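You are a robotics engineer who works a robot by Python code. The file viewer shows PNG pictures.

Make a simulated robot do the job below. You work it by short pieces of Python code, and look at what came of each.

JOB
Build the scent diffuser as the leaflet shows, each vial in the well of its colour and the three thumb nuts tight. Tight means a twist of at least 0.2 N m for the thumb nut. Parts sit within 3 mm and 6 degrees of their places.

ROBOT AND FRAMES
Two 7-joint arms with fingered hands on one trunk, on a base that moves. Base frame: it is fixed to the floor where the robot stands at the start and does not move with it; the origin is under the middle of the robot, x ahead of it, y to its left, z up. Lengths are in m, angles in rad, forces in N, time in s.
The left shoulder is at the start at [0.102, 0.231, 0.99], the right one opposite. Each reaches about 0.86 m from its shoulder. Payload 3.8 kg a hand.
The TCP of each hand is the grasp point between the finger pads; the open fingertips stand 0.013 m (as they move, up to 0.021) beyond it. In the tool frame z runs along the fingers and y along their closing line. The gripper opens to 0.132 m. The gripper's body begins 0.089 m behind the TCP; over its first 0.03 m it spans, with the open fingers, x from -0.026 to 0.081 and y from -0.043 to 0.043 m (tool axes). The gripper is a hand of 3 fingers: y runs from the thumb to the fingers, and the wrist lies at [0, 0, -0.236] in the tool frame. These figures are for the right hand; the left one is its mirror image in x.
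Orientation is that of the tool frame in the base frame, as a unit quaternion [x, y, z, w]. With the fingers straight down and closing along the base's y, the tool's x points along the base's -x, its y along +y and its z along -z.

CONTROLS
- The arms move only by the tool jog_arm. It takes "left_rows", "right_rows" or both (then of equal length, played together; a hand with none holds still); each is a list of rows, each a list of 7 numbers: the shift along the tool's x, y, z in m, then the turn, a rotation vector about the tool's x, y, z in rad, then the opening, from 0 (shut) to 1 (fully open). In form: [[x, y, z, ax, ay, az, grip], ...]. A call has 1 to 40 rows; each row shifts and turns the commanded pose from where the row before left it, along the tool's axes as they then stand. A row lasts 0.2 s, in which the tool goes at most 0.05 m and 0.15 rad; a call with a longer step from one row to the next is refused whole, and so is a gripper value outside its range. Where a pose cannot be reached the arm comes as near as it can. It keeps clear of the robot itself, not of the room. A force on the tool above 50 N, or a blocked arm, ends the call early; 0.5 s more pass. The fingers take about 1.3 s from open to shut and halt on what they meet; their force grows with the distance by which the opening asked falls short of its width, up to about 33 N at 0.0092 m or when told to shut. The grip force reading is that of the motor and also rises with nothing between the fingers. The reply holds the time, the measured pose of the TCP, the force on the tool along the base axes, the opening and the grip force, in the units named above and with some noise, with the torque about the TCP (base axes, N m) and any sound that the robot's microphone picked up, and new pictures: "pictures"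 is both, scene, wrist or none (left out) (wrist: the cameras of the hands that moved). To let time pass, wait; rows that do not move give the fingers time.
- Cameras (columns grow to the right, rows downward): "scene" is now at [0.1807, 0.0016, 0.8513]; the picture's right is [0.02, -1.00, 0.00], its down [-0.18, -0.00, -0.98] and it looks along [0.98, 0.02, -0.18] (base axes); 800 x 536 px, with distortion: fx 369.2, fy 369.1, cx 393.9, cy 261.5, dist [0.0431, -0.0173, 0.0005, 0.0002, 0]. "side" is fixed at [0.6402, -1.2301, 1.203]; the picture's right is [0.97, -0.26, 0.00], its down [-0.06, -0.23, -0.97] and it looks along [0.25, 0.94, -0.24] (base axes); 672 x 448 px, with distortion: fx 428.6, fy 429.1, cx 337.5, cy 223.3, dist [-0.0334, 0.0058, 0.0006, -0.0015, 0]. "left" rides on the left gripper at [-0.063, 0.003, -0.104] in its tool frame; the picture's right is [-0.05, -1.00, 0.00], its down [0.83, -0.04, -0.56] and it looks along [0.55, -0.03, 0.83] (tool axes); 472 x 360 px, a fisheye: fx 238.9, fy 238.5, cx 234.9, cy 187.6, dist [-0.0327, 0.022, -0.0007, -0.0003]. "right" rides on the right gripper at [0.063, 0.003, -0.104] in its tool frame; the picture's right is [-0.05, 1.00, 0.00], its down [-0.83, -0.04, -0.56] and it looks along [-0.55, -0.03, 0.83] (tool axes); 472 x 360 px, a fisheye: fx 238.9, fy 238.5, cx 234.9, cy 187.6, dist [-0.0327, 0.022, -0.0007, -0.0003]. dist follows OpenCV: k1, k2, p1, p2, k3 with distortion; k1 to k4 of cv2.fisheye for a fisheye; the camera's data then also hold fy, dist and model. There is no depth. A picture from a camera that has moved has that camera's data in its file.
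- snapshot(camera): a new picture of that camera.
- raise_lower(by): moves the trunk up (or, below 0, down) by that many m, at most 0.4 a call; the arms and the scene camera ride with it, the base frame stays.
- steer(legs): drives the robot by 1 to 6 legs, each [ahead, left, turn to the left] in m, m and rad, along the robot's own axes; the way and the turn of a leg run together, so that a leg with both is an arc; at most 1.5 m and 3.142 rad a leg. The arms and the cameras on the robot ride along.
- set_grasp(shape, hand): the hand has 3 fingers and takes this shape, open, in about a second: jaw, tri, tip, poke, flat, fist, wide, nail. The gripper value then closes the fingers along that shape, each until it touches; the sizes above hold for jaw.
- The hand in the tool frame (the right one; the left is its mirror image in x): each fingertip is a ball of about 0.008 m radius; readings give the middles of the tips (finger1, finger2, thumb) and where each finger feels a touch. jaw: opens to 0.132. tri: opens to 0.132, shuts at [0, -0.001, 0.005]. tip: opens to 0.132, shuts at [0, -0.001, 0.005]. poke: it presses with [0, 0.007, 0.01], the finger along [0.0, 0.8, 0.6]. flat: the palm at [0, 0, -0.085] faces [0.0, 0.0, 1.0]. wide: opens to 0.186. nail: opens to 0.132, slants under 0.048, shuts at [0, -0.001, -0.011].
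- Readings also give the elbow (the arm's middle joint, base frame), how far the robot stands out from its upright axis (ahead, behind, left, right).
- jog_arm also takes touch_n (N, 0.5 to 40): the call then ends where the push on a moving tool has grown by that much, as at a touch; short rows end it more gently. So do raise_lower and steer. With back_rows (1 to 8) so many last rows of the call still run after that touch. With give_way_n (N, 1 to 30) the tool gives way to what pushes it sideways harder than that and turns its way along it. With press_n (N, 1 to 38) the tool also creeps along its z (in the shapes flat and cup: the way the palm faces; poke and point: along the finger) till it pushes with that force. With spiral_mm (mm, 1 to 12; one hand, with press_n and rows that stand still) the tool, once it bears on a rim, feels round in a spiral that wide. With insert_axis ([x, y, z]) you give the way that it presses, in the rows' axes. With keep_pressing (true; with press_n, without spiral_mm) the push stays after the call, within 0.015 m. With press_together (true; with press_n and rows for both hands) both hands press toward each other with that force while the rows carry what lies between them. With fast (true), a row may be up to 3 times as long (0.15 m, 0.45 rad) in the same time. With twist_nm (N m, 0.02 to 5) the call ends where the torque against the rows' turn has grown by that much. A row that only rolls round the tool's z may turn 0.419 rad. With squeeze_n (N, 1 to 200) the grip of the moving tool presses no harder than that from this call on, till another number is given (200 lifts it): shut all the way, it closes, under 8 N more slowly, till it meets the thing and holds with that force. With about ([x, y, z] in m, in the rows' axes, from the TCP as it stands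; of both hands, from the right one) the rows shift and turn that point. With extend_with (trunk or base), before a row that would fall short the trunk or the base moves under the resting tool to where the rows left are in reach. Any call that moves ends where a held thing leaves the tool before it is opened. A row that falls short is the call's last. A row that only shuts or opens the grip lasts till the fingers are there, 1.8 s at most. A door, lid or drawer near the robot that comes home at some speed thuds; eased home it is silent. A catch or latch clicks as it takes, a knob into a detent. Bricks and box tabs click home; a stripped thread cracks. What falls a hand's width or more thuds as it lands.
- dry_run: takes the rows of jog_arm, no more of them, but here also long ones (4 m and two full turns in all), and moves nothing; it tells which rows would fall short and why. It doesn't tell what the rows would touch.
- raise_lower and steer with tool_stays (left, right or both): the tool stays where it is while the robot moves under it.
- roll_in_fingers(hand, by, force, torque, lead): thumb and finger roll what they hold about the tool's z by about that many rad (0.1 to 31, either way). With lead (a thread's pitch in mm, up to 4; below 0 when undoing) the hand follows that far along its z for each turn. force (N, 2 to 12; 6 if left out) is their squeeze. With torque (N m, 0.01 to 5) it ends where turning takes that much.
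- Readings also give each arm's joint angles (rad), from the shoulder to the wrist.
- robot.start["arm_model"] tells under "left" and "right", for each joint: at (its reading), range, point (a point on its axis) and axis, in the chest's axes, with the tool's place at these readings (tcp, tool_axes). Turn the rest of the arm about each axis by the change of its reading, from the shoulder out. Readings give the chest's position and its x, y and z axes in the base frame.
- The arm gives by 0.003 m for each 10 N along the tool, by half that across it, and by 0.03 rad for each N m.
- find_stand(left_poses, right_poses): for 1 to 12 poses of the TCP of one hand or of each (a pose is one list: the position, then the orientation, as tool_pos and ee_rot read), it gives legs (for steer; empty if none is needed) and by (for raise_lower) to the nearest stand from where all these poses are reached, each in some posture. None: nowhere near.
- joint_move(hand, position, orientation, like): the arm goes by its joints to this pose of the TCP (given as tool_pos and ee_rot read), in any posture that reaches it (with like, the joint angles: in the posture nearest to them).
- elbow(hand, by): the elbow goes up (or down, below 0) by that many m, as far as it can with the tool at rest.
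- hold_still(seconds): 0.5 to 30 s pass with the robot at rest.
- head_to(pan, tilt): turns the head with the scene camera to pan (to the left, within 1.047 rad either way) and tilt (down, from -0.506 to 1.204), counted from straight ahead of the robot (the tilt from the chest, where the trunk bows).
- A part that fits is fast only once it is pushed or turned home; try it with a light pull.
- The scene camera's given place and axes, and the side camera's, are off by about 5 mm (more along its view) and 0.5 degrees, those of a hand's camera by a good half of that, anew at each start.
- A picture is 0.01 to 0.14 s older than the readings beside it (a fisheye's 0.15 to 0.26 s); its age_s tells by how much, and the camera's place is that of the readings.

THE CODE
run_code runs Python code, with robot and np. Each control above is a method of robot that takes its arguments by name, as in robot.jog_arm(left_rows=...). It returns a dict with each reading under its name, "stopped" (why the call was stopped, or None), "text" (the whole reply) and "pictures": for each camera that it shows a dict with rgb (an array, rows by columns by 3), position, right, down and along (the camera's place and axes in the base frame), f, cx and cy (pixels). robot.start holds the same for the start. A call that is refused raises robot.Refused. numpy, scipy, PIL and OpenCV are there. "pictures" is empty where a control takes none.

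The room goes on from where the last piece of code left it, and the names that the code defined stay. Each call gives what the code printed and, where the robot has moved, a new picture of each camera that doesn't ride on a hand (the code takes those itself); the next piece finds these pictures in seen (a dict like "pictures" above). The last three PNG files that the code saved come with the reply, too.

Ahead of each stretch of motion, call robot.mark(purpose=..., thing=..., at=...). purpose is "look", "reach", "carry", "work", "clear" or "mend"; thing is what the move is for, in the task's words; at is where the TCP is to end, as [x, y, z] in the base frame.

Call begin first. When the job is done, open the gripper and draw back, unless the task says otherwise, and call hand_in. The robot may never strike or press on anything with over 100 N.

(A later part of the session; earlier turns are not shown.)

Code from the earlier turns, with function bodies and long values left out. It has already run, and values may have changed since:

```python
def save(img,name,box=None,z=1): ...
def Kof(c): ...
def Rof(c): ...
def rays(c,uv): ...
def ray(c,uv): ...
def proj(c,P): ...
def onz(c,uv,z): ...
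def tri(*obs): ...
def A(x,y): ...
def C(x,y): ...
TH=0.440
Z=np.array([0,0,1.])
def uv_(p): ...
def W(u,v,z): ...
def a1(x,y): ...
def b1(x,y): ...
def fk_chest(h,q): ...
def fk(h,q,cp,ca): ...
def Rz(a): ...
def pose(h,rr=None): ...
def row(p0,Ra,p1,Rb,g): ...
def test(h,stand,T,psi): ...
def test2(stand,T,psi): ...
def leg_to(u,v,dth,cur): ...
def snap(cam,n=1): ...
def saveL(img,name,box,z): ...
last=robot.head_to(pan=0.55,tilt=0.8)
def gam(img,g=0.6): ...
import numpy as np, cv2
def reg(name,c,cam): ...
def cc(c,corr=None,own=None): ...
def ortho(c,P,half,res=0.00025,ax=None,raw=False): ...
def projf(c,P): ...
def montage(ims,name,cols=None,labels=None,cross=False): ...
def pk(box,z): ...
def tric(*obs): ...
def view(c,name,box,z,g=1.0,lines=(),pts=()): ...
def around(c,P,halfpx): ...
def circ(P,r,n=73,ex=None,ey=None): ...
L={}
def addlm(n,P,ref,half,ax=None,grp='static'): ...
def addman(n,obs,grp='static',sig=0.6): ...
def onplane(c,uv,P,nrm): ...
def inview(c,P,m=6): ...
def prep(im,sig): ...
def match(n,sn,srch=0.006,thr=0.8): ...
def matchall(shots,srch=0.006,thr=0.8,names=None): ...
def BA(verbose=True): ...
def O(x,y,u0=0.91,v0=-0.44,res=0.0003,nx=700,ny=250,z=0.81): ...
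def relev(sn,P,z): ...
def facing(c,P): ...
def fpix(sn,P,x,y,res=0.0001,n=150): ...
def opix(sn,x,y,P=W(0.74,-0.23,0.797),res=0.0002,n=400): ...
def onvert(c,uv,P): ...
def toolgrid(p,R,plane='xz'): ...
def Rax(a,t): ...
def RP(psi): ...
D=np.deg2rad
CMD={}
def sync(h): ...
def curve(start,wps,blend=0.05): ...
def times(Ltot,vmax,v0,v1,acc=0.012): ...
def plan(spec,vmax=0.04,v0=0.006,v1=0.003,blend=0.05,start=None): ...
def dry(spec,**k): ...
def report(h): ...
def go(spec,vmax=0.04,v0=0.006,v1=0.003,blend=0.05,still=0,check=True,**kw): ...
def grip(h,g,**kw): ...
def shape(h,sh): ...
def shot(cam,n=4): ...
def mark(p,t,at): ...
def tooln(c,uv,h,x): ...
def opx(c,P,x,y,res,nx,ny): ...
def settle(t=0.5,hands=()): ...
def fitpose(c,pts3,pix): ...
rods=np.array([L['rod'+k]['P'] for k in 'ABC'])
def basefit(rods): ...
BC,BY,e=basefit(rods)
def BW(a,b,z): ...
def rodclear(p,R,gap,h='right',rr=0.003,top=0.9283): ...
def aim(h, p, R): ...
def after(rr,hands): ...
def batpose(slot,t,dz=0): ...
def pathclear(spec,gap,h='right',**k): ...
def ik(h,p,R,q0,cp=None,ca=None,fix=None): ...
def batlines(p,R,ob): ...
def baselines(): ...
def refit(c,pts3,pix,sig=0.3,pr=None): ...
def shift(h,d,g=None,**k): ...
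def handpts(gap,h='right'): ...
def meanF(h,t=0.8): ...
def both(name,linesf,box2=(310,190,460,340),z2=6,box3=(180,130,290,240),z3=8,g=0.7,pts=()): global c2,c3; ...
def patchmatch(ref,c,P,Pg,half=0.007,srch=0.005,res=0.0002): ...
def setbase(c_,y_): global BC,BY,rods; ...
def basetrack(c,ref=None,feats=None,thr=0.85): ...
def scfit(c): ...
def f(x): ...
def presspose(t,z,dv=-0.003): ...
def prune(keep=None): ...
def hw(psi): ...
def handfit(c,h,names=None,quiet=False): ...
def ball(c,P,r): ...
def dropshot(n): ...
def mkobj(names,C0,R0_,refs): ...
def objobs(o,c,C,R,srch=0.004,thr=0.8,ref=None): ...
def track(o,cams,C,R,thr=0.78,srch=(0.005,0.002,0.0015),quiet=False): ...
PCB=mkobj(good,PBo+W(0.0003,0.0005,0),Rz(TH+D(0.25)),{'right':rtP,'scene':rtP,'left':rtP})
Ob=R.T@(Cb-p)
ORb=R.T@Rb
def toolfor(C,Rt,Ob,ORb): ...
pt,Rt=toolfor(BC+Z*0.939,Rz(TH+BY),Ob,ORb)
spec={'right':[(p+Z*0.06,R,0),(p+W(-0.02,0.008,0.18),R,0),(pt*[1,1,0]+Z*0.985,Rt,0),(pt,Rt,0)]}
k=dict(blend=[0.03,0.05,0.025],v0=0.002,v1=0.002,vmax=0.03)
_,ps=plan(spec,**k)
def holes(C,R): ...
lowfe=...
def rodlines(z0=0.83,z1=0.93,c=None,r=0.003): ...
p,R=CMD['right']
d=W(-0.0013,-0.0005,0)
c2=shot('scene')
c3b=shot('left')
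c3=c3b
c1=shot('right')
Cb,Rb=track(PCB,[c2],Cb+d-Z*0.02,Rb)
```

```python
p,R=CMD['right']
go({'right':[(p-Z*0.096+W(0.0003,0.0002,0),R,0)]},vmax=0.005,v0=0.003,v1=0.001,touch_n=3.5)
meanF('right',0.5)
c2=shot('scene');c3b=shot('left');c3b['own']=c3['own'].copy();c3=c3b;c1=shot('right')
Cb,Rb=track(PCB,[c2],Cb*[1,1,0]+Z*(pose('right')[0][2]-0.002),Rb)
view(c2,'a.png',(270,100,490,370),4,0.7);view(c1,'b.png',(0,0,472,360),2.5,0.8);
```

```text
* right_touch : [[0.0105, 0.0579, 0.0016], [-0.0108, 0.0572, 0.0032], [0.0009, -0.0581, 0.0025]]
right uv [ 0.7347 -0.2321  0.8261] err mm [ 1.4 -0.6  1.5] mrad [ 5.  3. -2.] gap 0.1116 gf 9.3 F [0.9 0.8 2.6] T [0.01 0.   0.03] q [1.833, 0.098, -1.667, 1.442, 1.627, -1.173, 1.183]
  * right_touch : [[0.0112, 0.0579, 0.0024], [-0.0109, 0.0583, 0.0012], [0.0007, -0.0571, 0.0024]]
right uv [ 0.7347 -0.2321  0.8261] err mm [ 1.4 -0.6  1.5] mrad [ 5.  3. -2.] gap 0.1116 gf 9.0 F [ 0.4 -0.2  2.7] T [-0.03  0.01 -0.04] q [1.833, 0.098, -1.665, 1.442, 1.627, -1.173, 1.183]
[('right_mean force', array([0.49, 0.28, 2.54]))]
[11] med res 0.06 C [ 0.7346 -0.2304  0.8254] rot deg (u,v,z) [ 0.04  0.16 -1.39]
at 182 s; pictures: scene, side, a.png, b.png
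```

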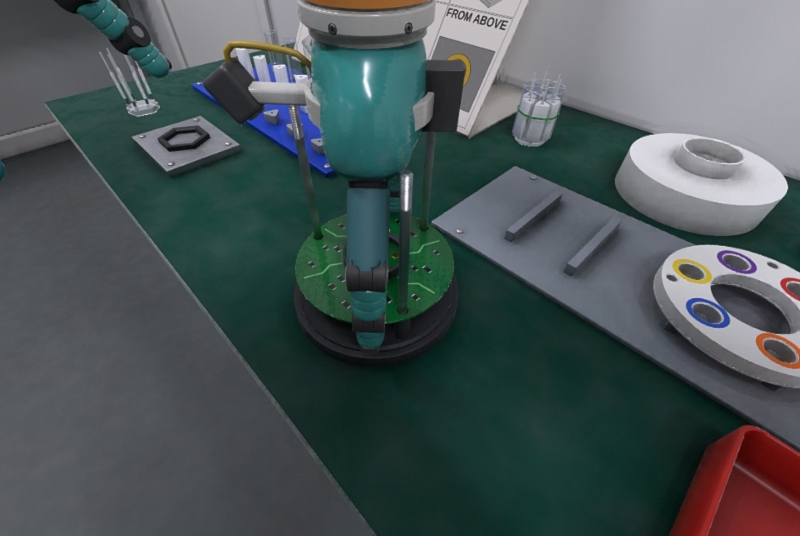

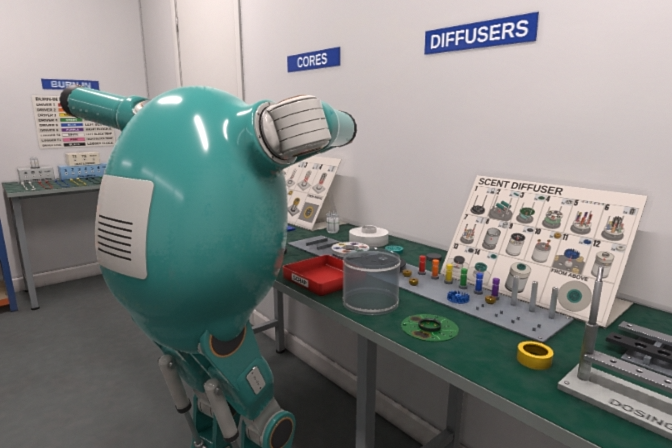

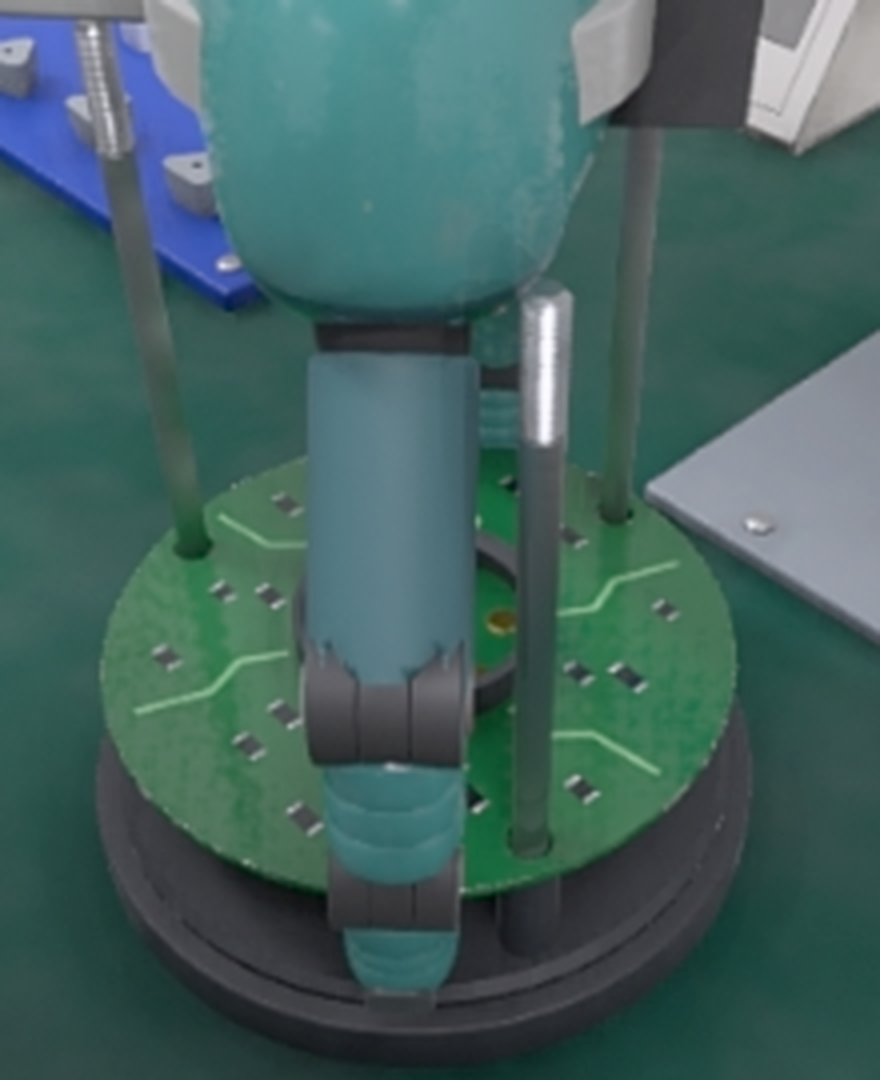

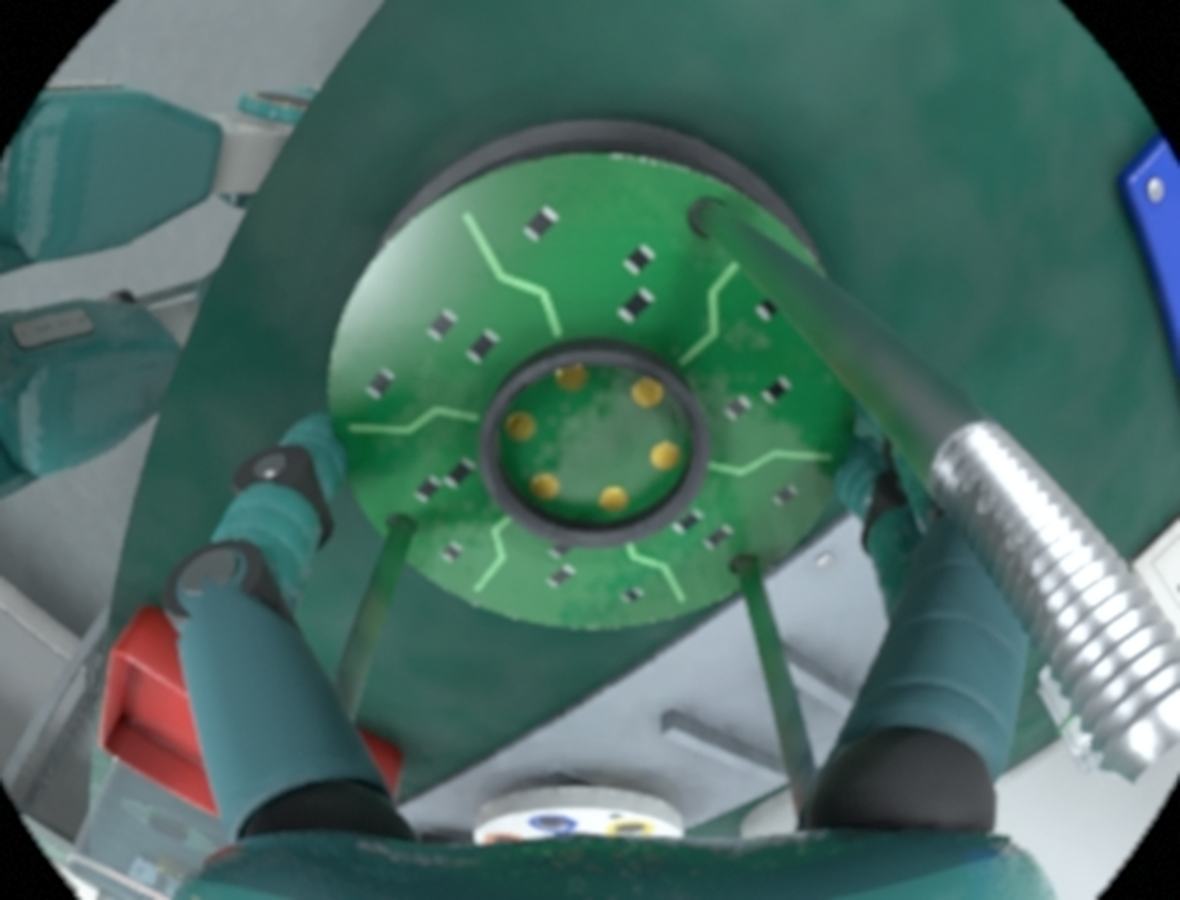

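```python
wn=['w_yel','w_pur','w_red','w_grn','w_ora','w_blu']
PC=np.mean([L[n]['P'] for n in wn],0);print(uv_(PC))
p,R=CMD['right']
mark('clear','circuit board',p*[1,1,0]+Z*0.97)
go({'right':[(p+Z*0.001,R,1.0)]},vmax=0.002,v0=0.002,v1=0.002,still=2)
p,R=CMD['right'];Rg=RP(D(-44));pg=PC-Z*0.0025
spec={'right':[(p*[1,1,0]+Z*0.985,R,1.0),(pg*[1,1,0]+Z*0.96,Rg,1.0),(pg+Z*0.033,Rg,1.0)]}
k=dict(blend=[0.03,0.08],v0=0.003,v1=0.003,vmax=0.035)
_,ps=plan(spec,**k);print([round(min(x[0] for x in rodclear(a,b,g*0.132))) for a,b,g in ps['right']])
mark('reach','vial carousel',pg)
go(spec,still=2,**k)
c1=shot('right');matchall([c1['name']],0.005,0.75);pt,Rt=handfit(c1,'right');rtC=c1
c2=shot('scene',6);scB=c2
track(PCB,[c2],Cb,Rb);bc_,by_=basetrack(c2,feats=[[0.052*np.cos(a),0.052*np.sin(a),z] for a in D(np.array([110,0,-110])) for z in(0.9255,0.912)])
montage([gam(ortho(rtC,PC,0.066,0.00012),0.9)],'a.png',1,None,True);view(c1,'b.png',(0,0,472,360),2.5,0.8);
```

```text
[ 0.9122 -0.4386  0.8105]
right uv [ 0.7346 -0.2321  0.8258] err mm [ 1.2 -0.7  0.2] mrad [ 5.  3. -2.] gap 0.1304 gf 0.0 F [-0.3  0.  -0.4] T [ 0.   -0.01  0.03] q [1.833, 0.098, -1.667, 1.442, 1.625, -1.173, 1.185]
[1, 1, 7, 14, 20, 29, 44, 48, 46, 60, 84, 112, 142, 172, 183, 181, 171, 161, 157, 156]
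right uv [ 0.9123 -0.4404  0.8409] err mm [ 0.1 -1.8 -0.1] mrad [ 3. -2. -2.] gap 0.1314 gf 0.0 F [0.6 0.1 0.4] T [ 0.   -0.02  0.01] q [1.674, 0.792, -1.648, 1.724, 1.564, -1.18, 0.742]
rt71 15; 
15 own [-0.4 -0.5 -1.   0.1  0.2 -0.4] res 0.7 true [ 0.9122 -0.4402  0.8415] true-cmd [-0.  -1.6  0.5] true-read [-0.1  0.2  0.6]
[13] med res 0.05 C [ 0.7345 -0.2305  0.8257] rot deg (u,v,z) [-0.02  0.1  -1.51]
base 6 [ 0.7349 -0.2307  0.    ] -1.53 res [-0.  -0.7 -0.  -0.1 -0.1  0.8 -0.1  0.6  0.  -0.   0.1 -0.1]
at 190 s; pictures: scene, side, a.png, b.png
```

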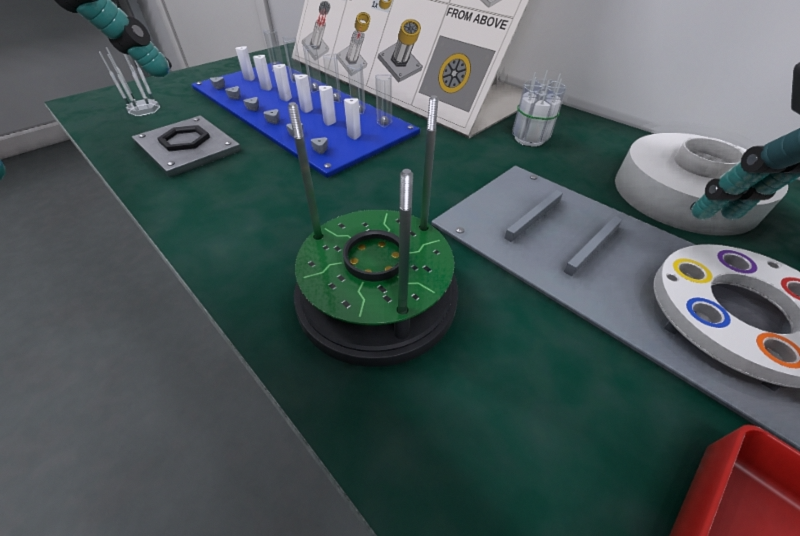

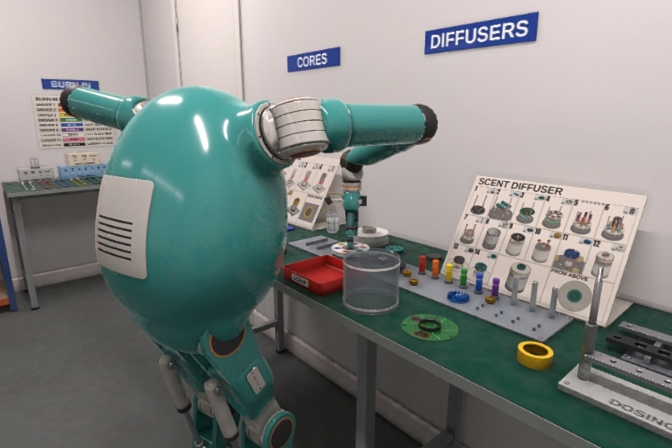

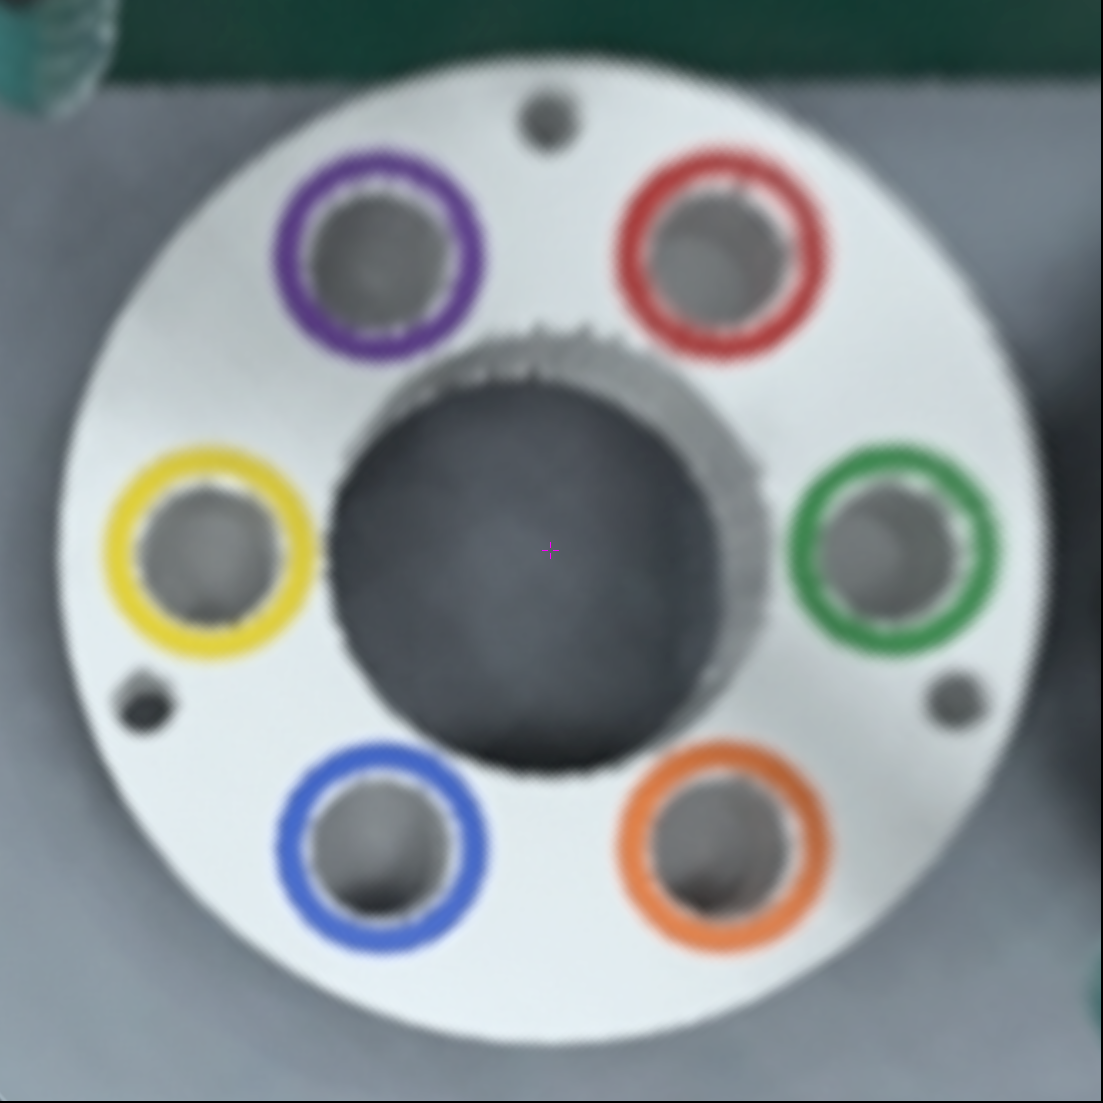

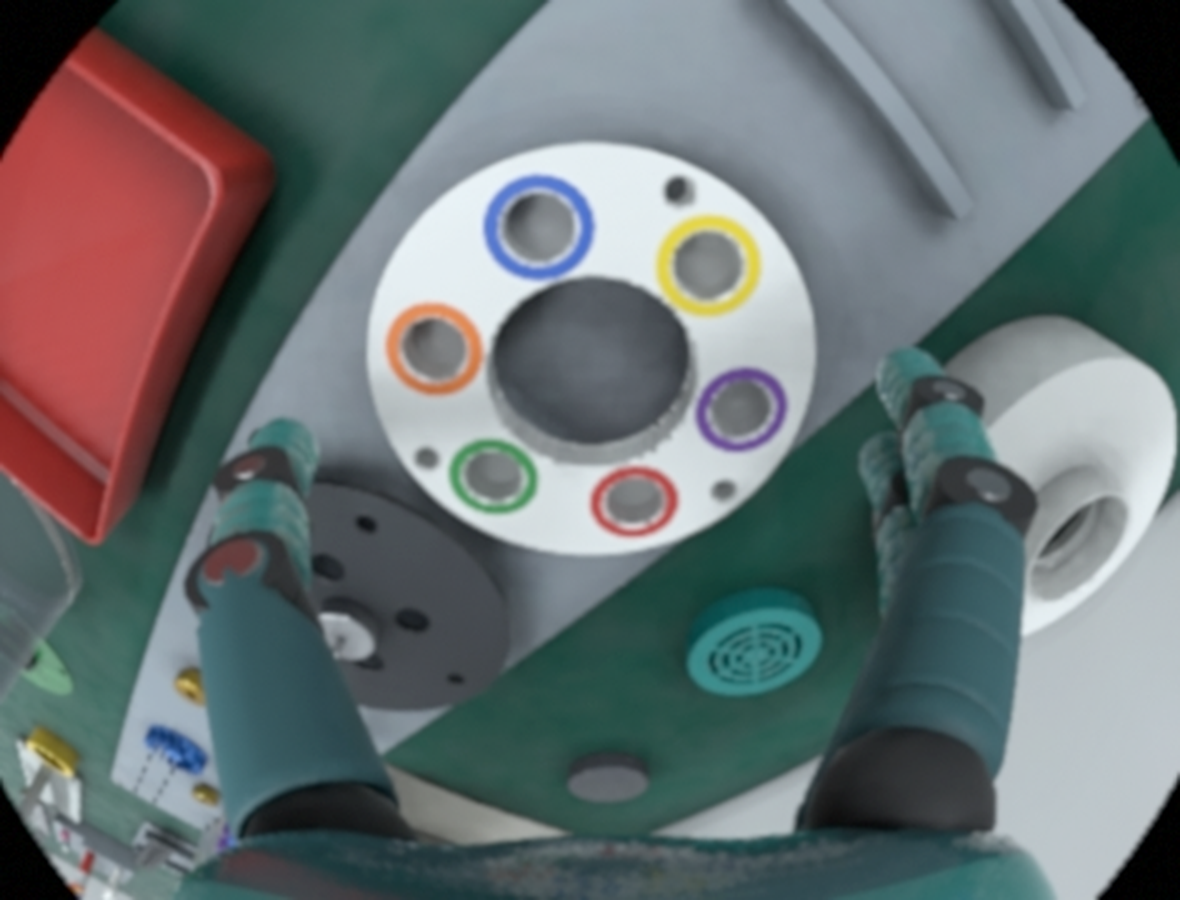

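```python
CAR=dict(C0=PC+W(-0.0001,-0.0001,0),R0=Rz(TH+D(0.25)),refs={'right':rtC,'scene':rtC,'left':rtC},loc=[],half=[])
WELL=dict(red=-30,green=-90,orange=-150,blue=150,yellow=90,purple=30)
for a in WELL.values(): CAR['loc'].append(np.array([0.041*np.cos(D(a)),0.041*np.sin(D(a)),0]));CAR['half'].append(0.0135)
for n in wn+['chA','chB','chC']: L[n]['live']=False
d=pg-pt;p,R=CMD['right']
go({'right':[(p+d*[1,1,0.5],R,1.0),(p+d,R,1.0)]},vmax=0.012,v0=0.004,v1=0.002,blend=0.008)
grip('right',0.0,squeeze_n=10);settle(0.5,['right']);print(last['right_fingertips'])
c1=shot('right');Ch,Rh=track(CAR,[c1],CAR['C0'],CAR['R0'],thr=0.7)
p,R=CMD['right'];Ob=R.T@(CAR['C0']-p);ORb=R.T@CAR['R0']
```

```text
right uv [ 0.9135 -0.4382  0.8074] err mm [ 1.2 -1.2 -0.1] mrad [ 2. -1. -4.] gap 0.1314 gf 0.0 F [0.5 0.4 0.4] T [-0.03 -0.03 -0.03] q [1.62, 0.749, -1.665, 1.674, 1.513, -1.145, 0.742]
  * right_touch : [[0.0111, 0.0564, 0.0063], [-0.0113, 0.0571, 0.0064], [0.0013, -0.0588, 0.0003]]
right uv [ 0.9134 -0.4382  0.8077] err mm [ 1.1 -1.1  0.2] mrad [ 3.  1. -4.] gap 0.1134 gf 10.1 F [-0.5  0.6  0.3] T [-0.02 -0.02  0.01] q [1.62, 0.749, -1.665, 1.676, 1.513, -1.145, 0.742]
  * right_touch : [[0.0112, 0.0572, 0.0046], [-0.0113, 0.0573, 0.0059], [0.0013, -0.0593, -0.0012]]
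right uv [ 0.9134 -0.4382  0.8076] err mm [ 1.1 -1.1  0.1] mrad [ 3.  1. -4.] gap 0.1125 gf 10.7 F [0.4 0.2 0.2] T [-0.02 -0.02  0.  ] q [1.62, 0.749, -1.667, 1.676, 1.513, -1.145, 0.742]
[[0.0123, 0.0633, 0.0053], [-0.0117, 0.0625, 0.0061], [-0.0007, -0.0662, 0.005]]
[6] med res 0.06 C [ 0.9134 -0.437   0.8096] rot deg (u,v,z) [ 0.1  -0.07  0.13]
at 199 s; pictures: scene, side
```

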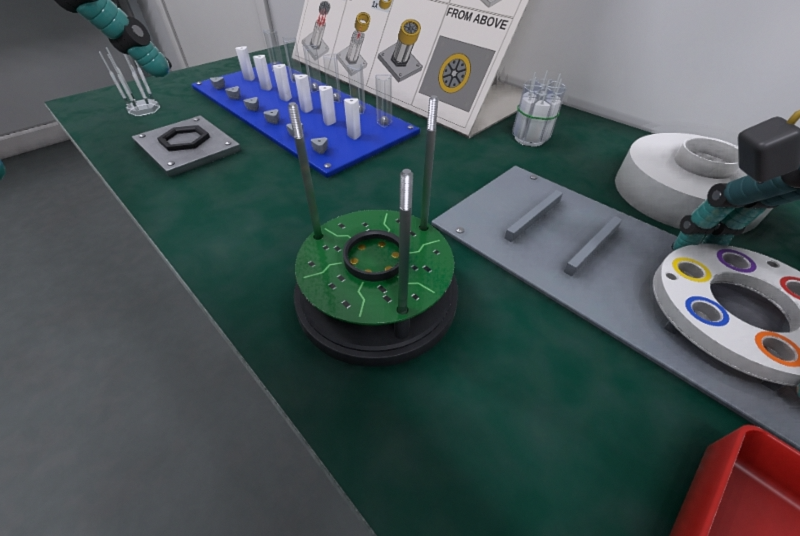

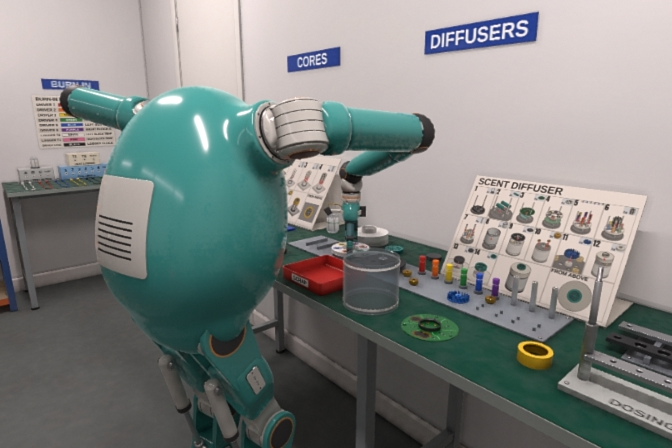

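```python
setbase(W(0.7349,-0.2307,0),D(-1.5))
pt,Rt=toolfor(BC+Z*0.949+W(-0.001,-0.001,0),Rz(TH+BY),Ob,ORb)
spec={'right':[(p+Z*0.06,R,0),(p+W(-0.04,0.045,0.185),R,0),(pt*[1,1,0]+Z*0.992,Rt,0),(pt,Rt,0)]}
k=dict(blend=[0.03,0.07,0.025],v0=0.002,v1=0.002,vmax=0.03)
mark('carry','vial carousel',BC+Z*0.836)
go(spec,still=2,**k)
def look3(n=6):
    global c1,c2,c3
    c1=shot('right');c2=shot('scene',n);b=shot('left');b['own']=c3['own'].copy();c3=b
look3();p,R=CMD['right']
Ch,Rh=track(CAR,[c1],p+R@Ob,R@ORb,thr=0.7)
Cb,Rb=track(CAR,[c2],p+R@Ob,R@ORb,thr=0.7)
rims=[circ(Cb,0.0593,ex=Rb[:,0],ey=Rb[:,1]),circ(Cb-Rb[:,2]*0.0125,0.0593,ex=Rb[:,0],ey=Rb[:,1])]
view(c3,'a.png',(165,210,300,320),10,0.9,lines=rims+rodlines(c=c3,z1=0.949),pts=list(holes(Cb,Rb)))
view(c2,'b.png',(235,30,505,230),5.5,0.9,lines=rims+rodlines(c=c2,z1=0.949),pts=list(holes(Cb,Rb)));
```

```text
* right_touch : [[0.0105, 0.0565, 0.0052], [-0.0103, 0.0571, 0.0052], [0.0012, -0.0601, -0.001]]
right uv [ 0.7346 -0.2316  0.9466] err mm [ 0.6 -1.6  0.6] mrad [6. 1. 1.] gap 0.1118 gf 9.8 F [-0.4 -0.3  0.1] T [-0.03  0.04 -0.02] q [2.004, 0.211, -1.492, 1.531, 1.773, -1.339, 1.19]
[6] med res 0.06 C [ 0.7374 -0.23    0.949 ] rot deg (u,v,z) [ 0.46 -0.08 -1.46]
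[3] med res 0.0 C [ 0.7358 -0.2316  0.95  ] rot deg (u,v,z) [ 0.27  0.01 -1.43]
at 207 s; pictures: scene, side, a.png, b.png
```

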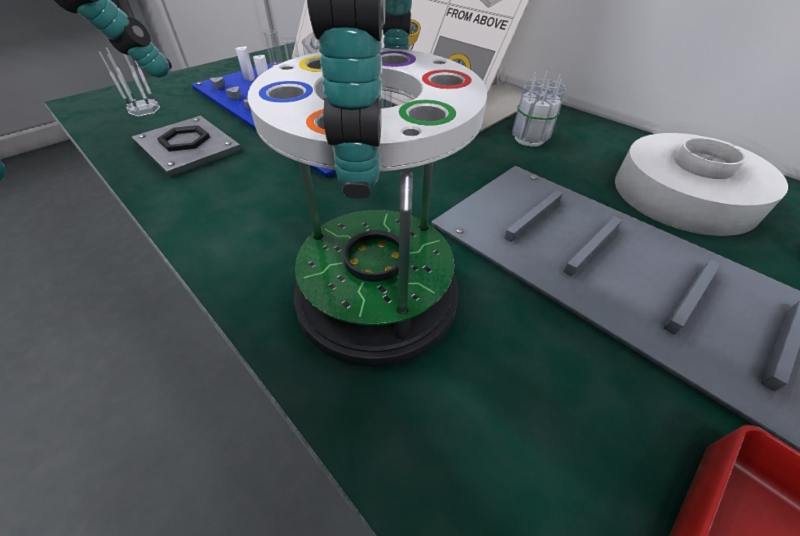

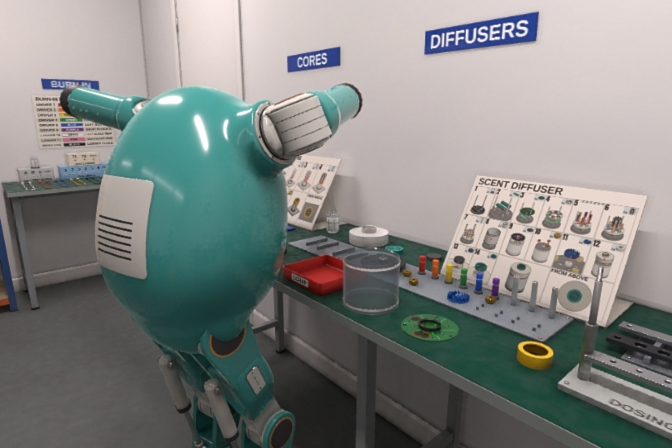

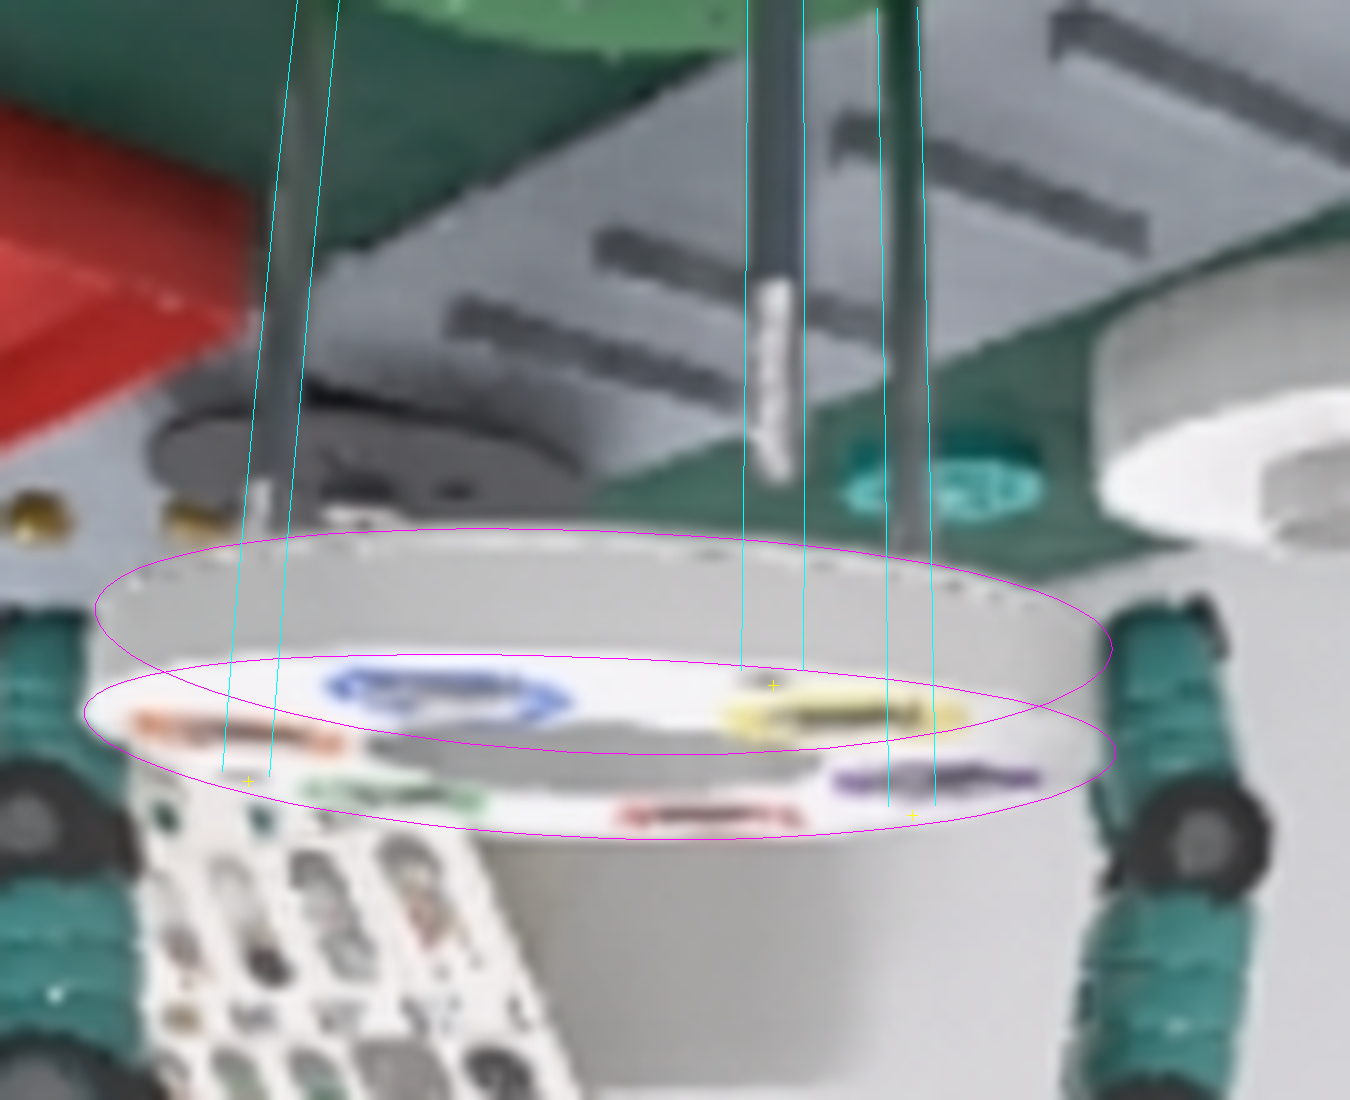

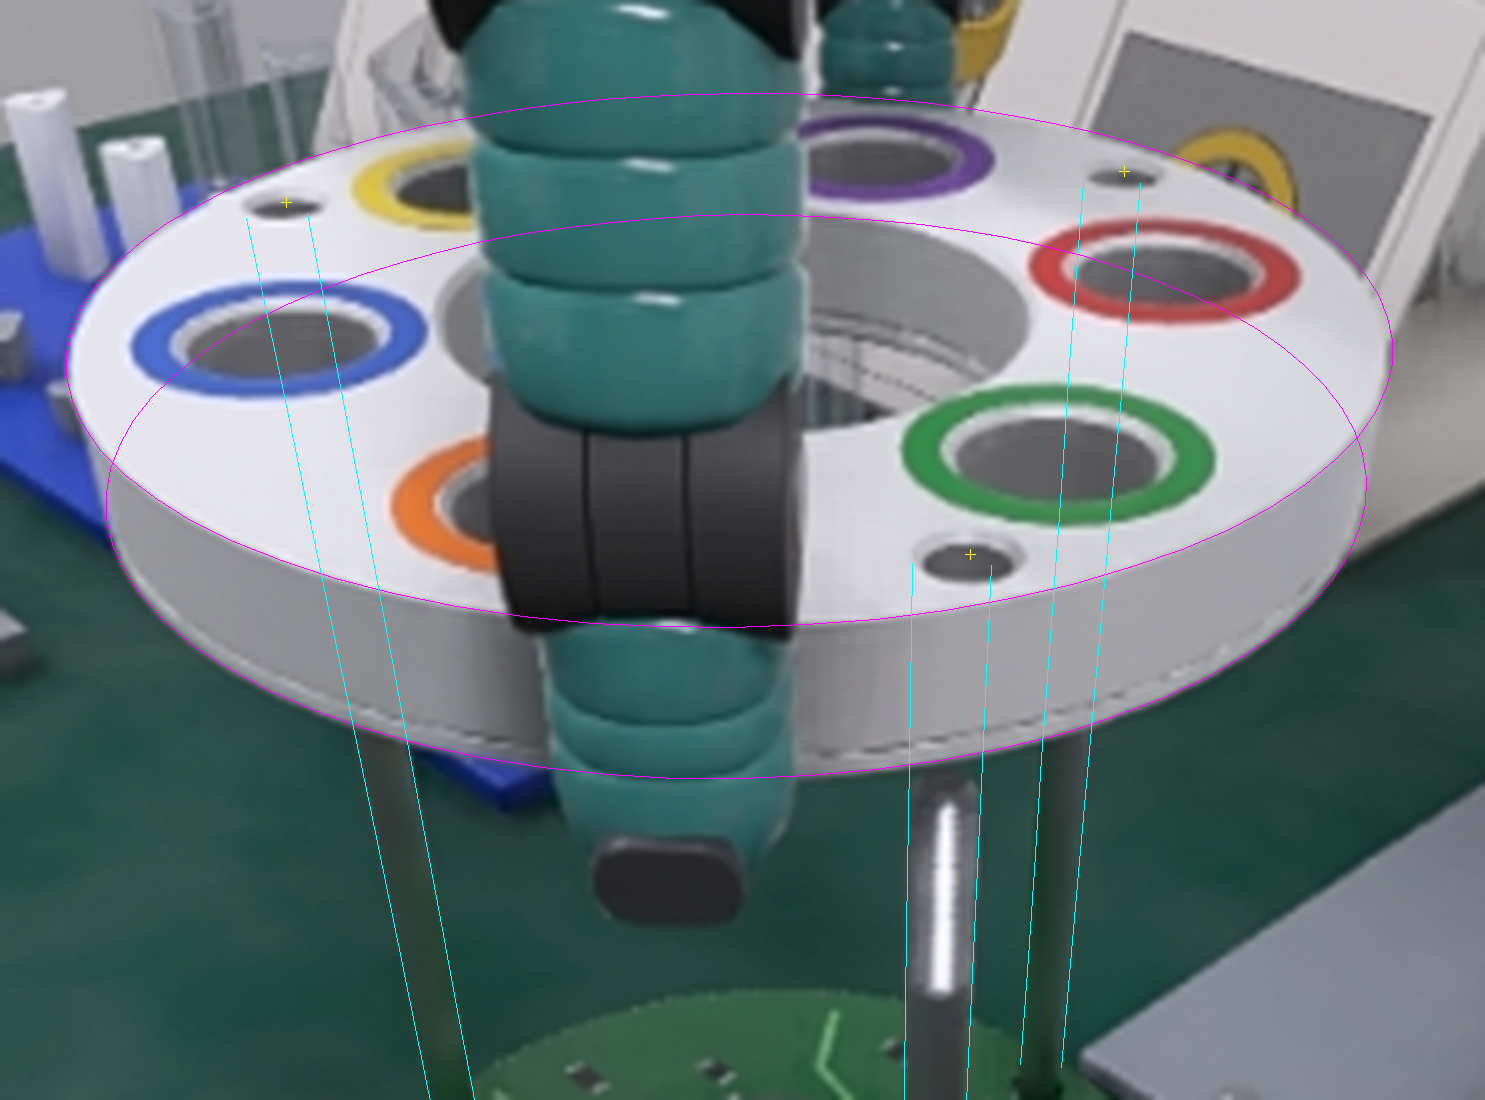

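```python
p,R=CMD['right'];d=W(-0.0008,0.00095,0)
go({'right':[(p+d-Z*0.003,R,0),(p+d-Z*0.114,R,0)]},vmax=0.005,v0=0.0015,v1=0.001,blend=0.001,touch_n=3.5)
meanF('right',0.5);look3()
Cb,Rb=track(CAR,[c2],BC+Z*(pose('right')[0][2]+0.003),Rb,thr=0.7)
view(c2,'a.png',(270,100,490,370),4,0.8);view(c1,'b.png',(0,0,472,360),2.5,0.8);
```

```text
STOPPED: stopped in row 24 (right hand): the force on the tool changed by as much as was asked; the commanded pose now lies on the row's line, as far along as the tool got
  * right_touch : [[0.0107, 0.057, 0.006], [-0.0117, 0.057, 0.0043], [0.0009, -0.0592, -0.0006]]
  * stopped in row 24 (right hand) : the force on the tool changed by as much as was asked; the commanded pose now lies on the row's line, as far along as the tool got
right uv [ 0.7339 -0.2302  0.8372] err mm [ 0.7 -1.2  5.2] mrad [ 8. -3.  1.] gap 0.1119 gf 9.9 F [0.2 0.2 1.1] T [-0.04  0.01 -0.01] q [1.855, 0.105, -1.655, 1.456, 1.632, -1.182, 1.203]
  * right_touch : [[0.0113, 0.0571, 0.0062], [-0.0108, 0.0569, 0.0044], [0.0014, -0.0593, -0.0006]]
right uv [ 0.7339 -0.2302  0.8372] err mm [0. 0. 0.] mrad [-0.  3.  0.] gap 0.1119 gf 9.9 F [ 0.5 -0.8  1. ] T [0.02 0.02 0.  ] q [1.855, 0.105, -1.655, 1.454, 1.632, -1.183, 1.201]
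[('right_mean force', array([ 0.31, -1.1 ,  1.83]))]
[3] med res 0.0 C [ 0.7342 -0.2307  0.8405] rot deg (u,v,z) [-0.33 -0.21 -1.69]
at 221 s; pictures: scene, side, a.png, b.png
```

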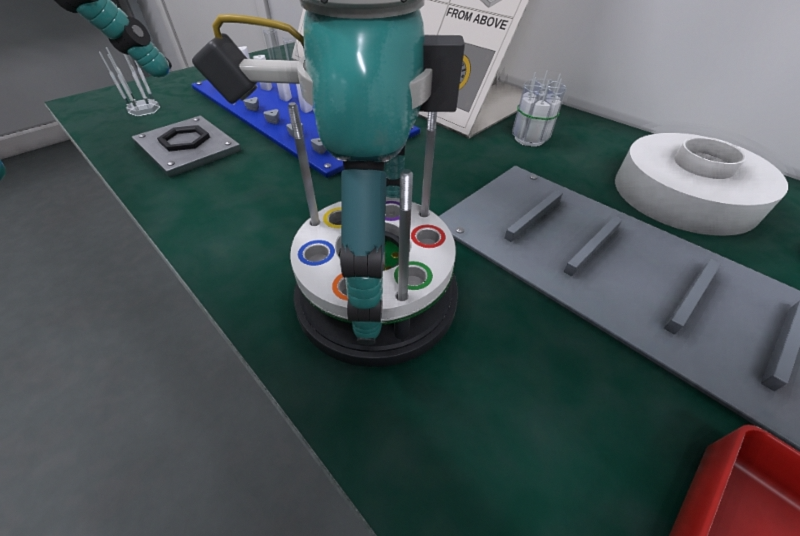

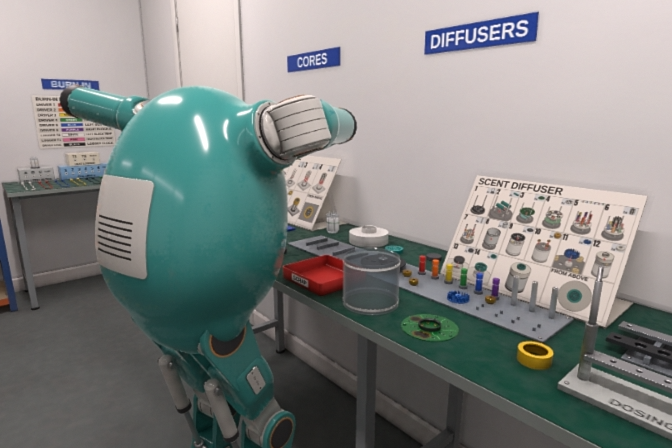

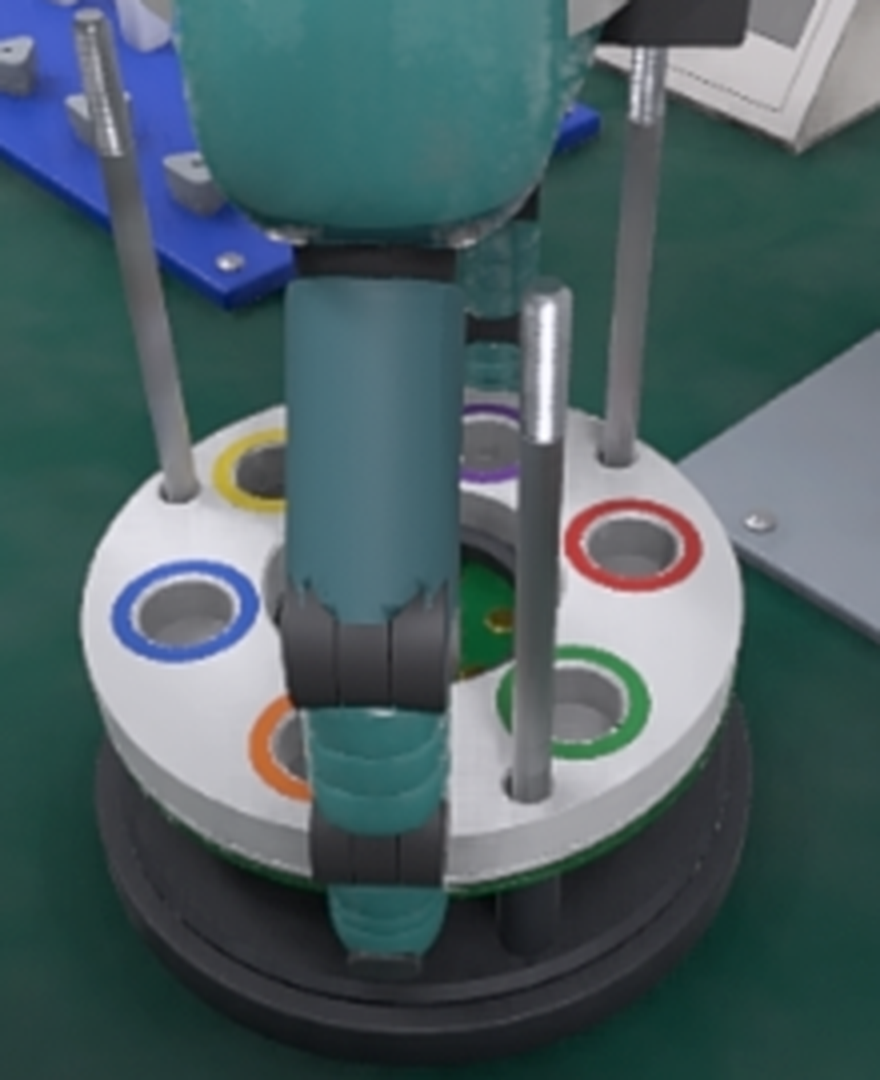

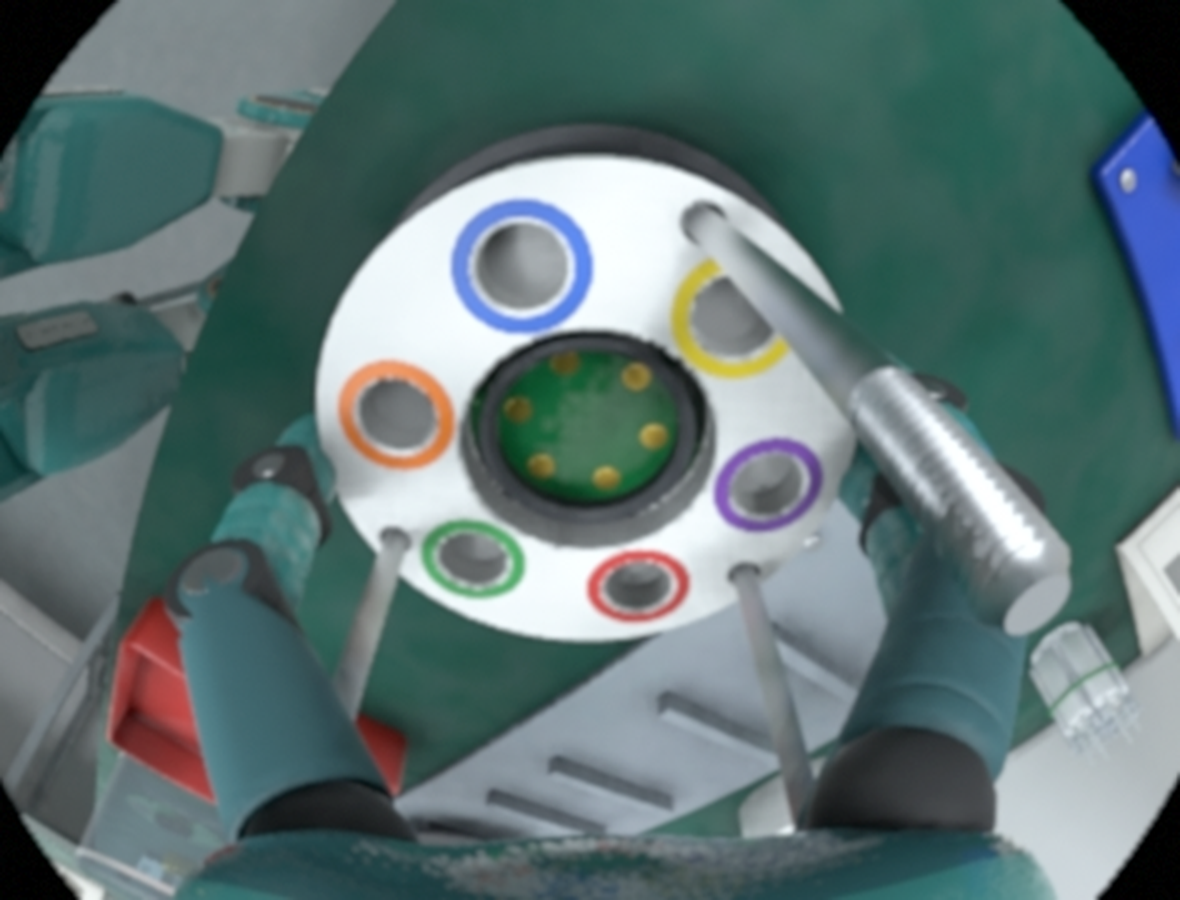

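```python
Ls=[(circ(BC+Z*0.8257,0.0587),(255,255,0)),circ(Cb,0.0593),circ(Cb-Z*0.0125,0.0593)]
a=view(c2,None,(370,270,470,340),12,0.7);b=view(c2,None,(370,270,470,340),12,0.7,lines=Ls);montage([a,b],'a.png',1)
a=view(c3,None,(175,150,290,225),10,0.8);b=view(c3,None,(175,150,290,225),10,0.8,lines=Ls);montage([a,b],'b.png',1)
```

```text
at 221 s; pictures: a.png, b.png
```

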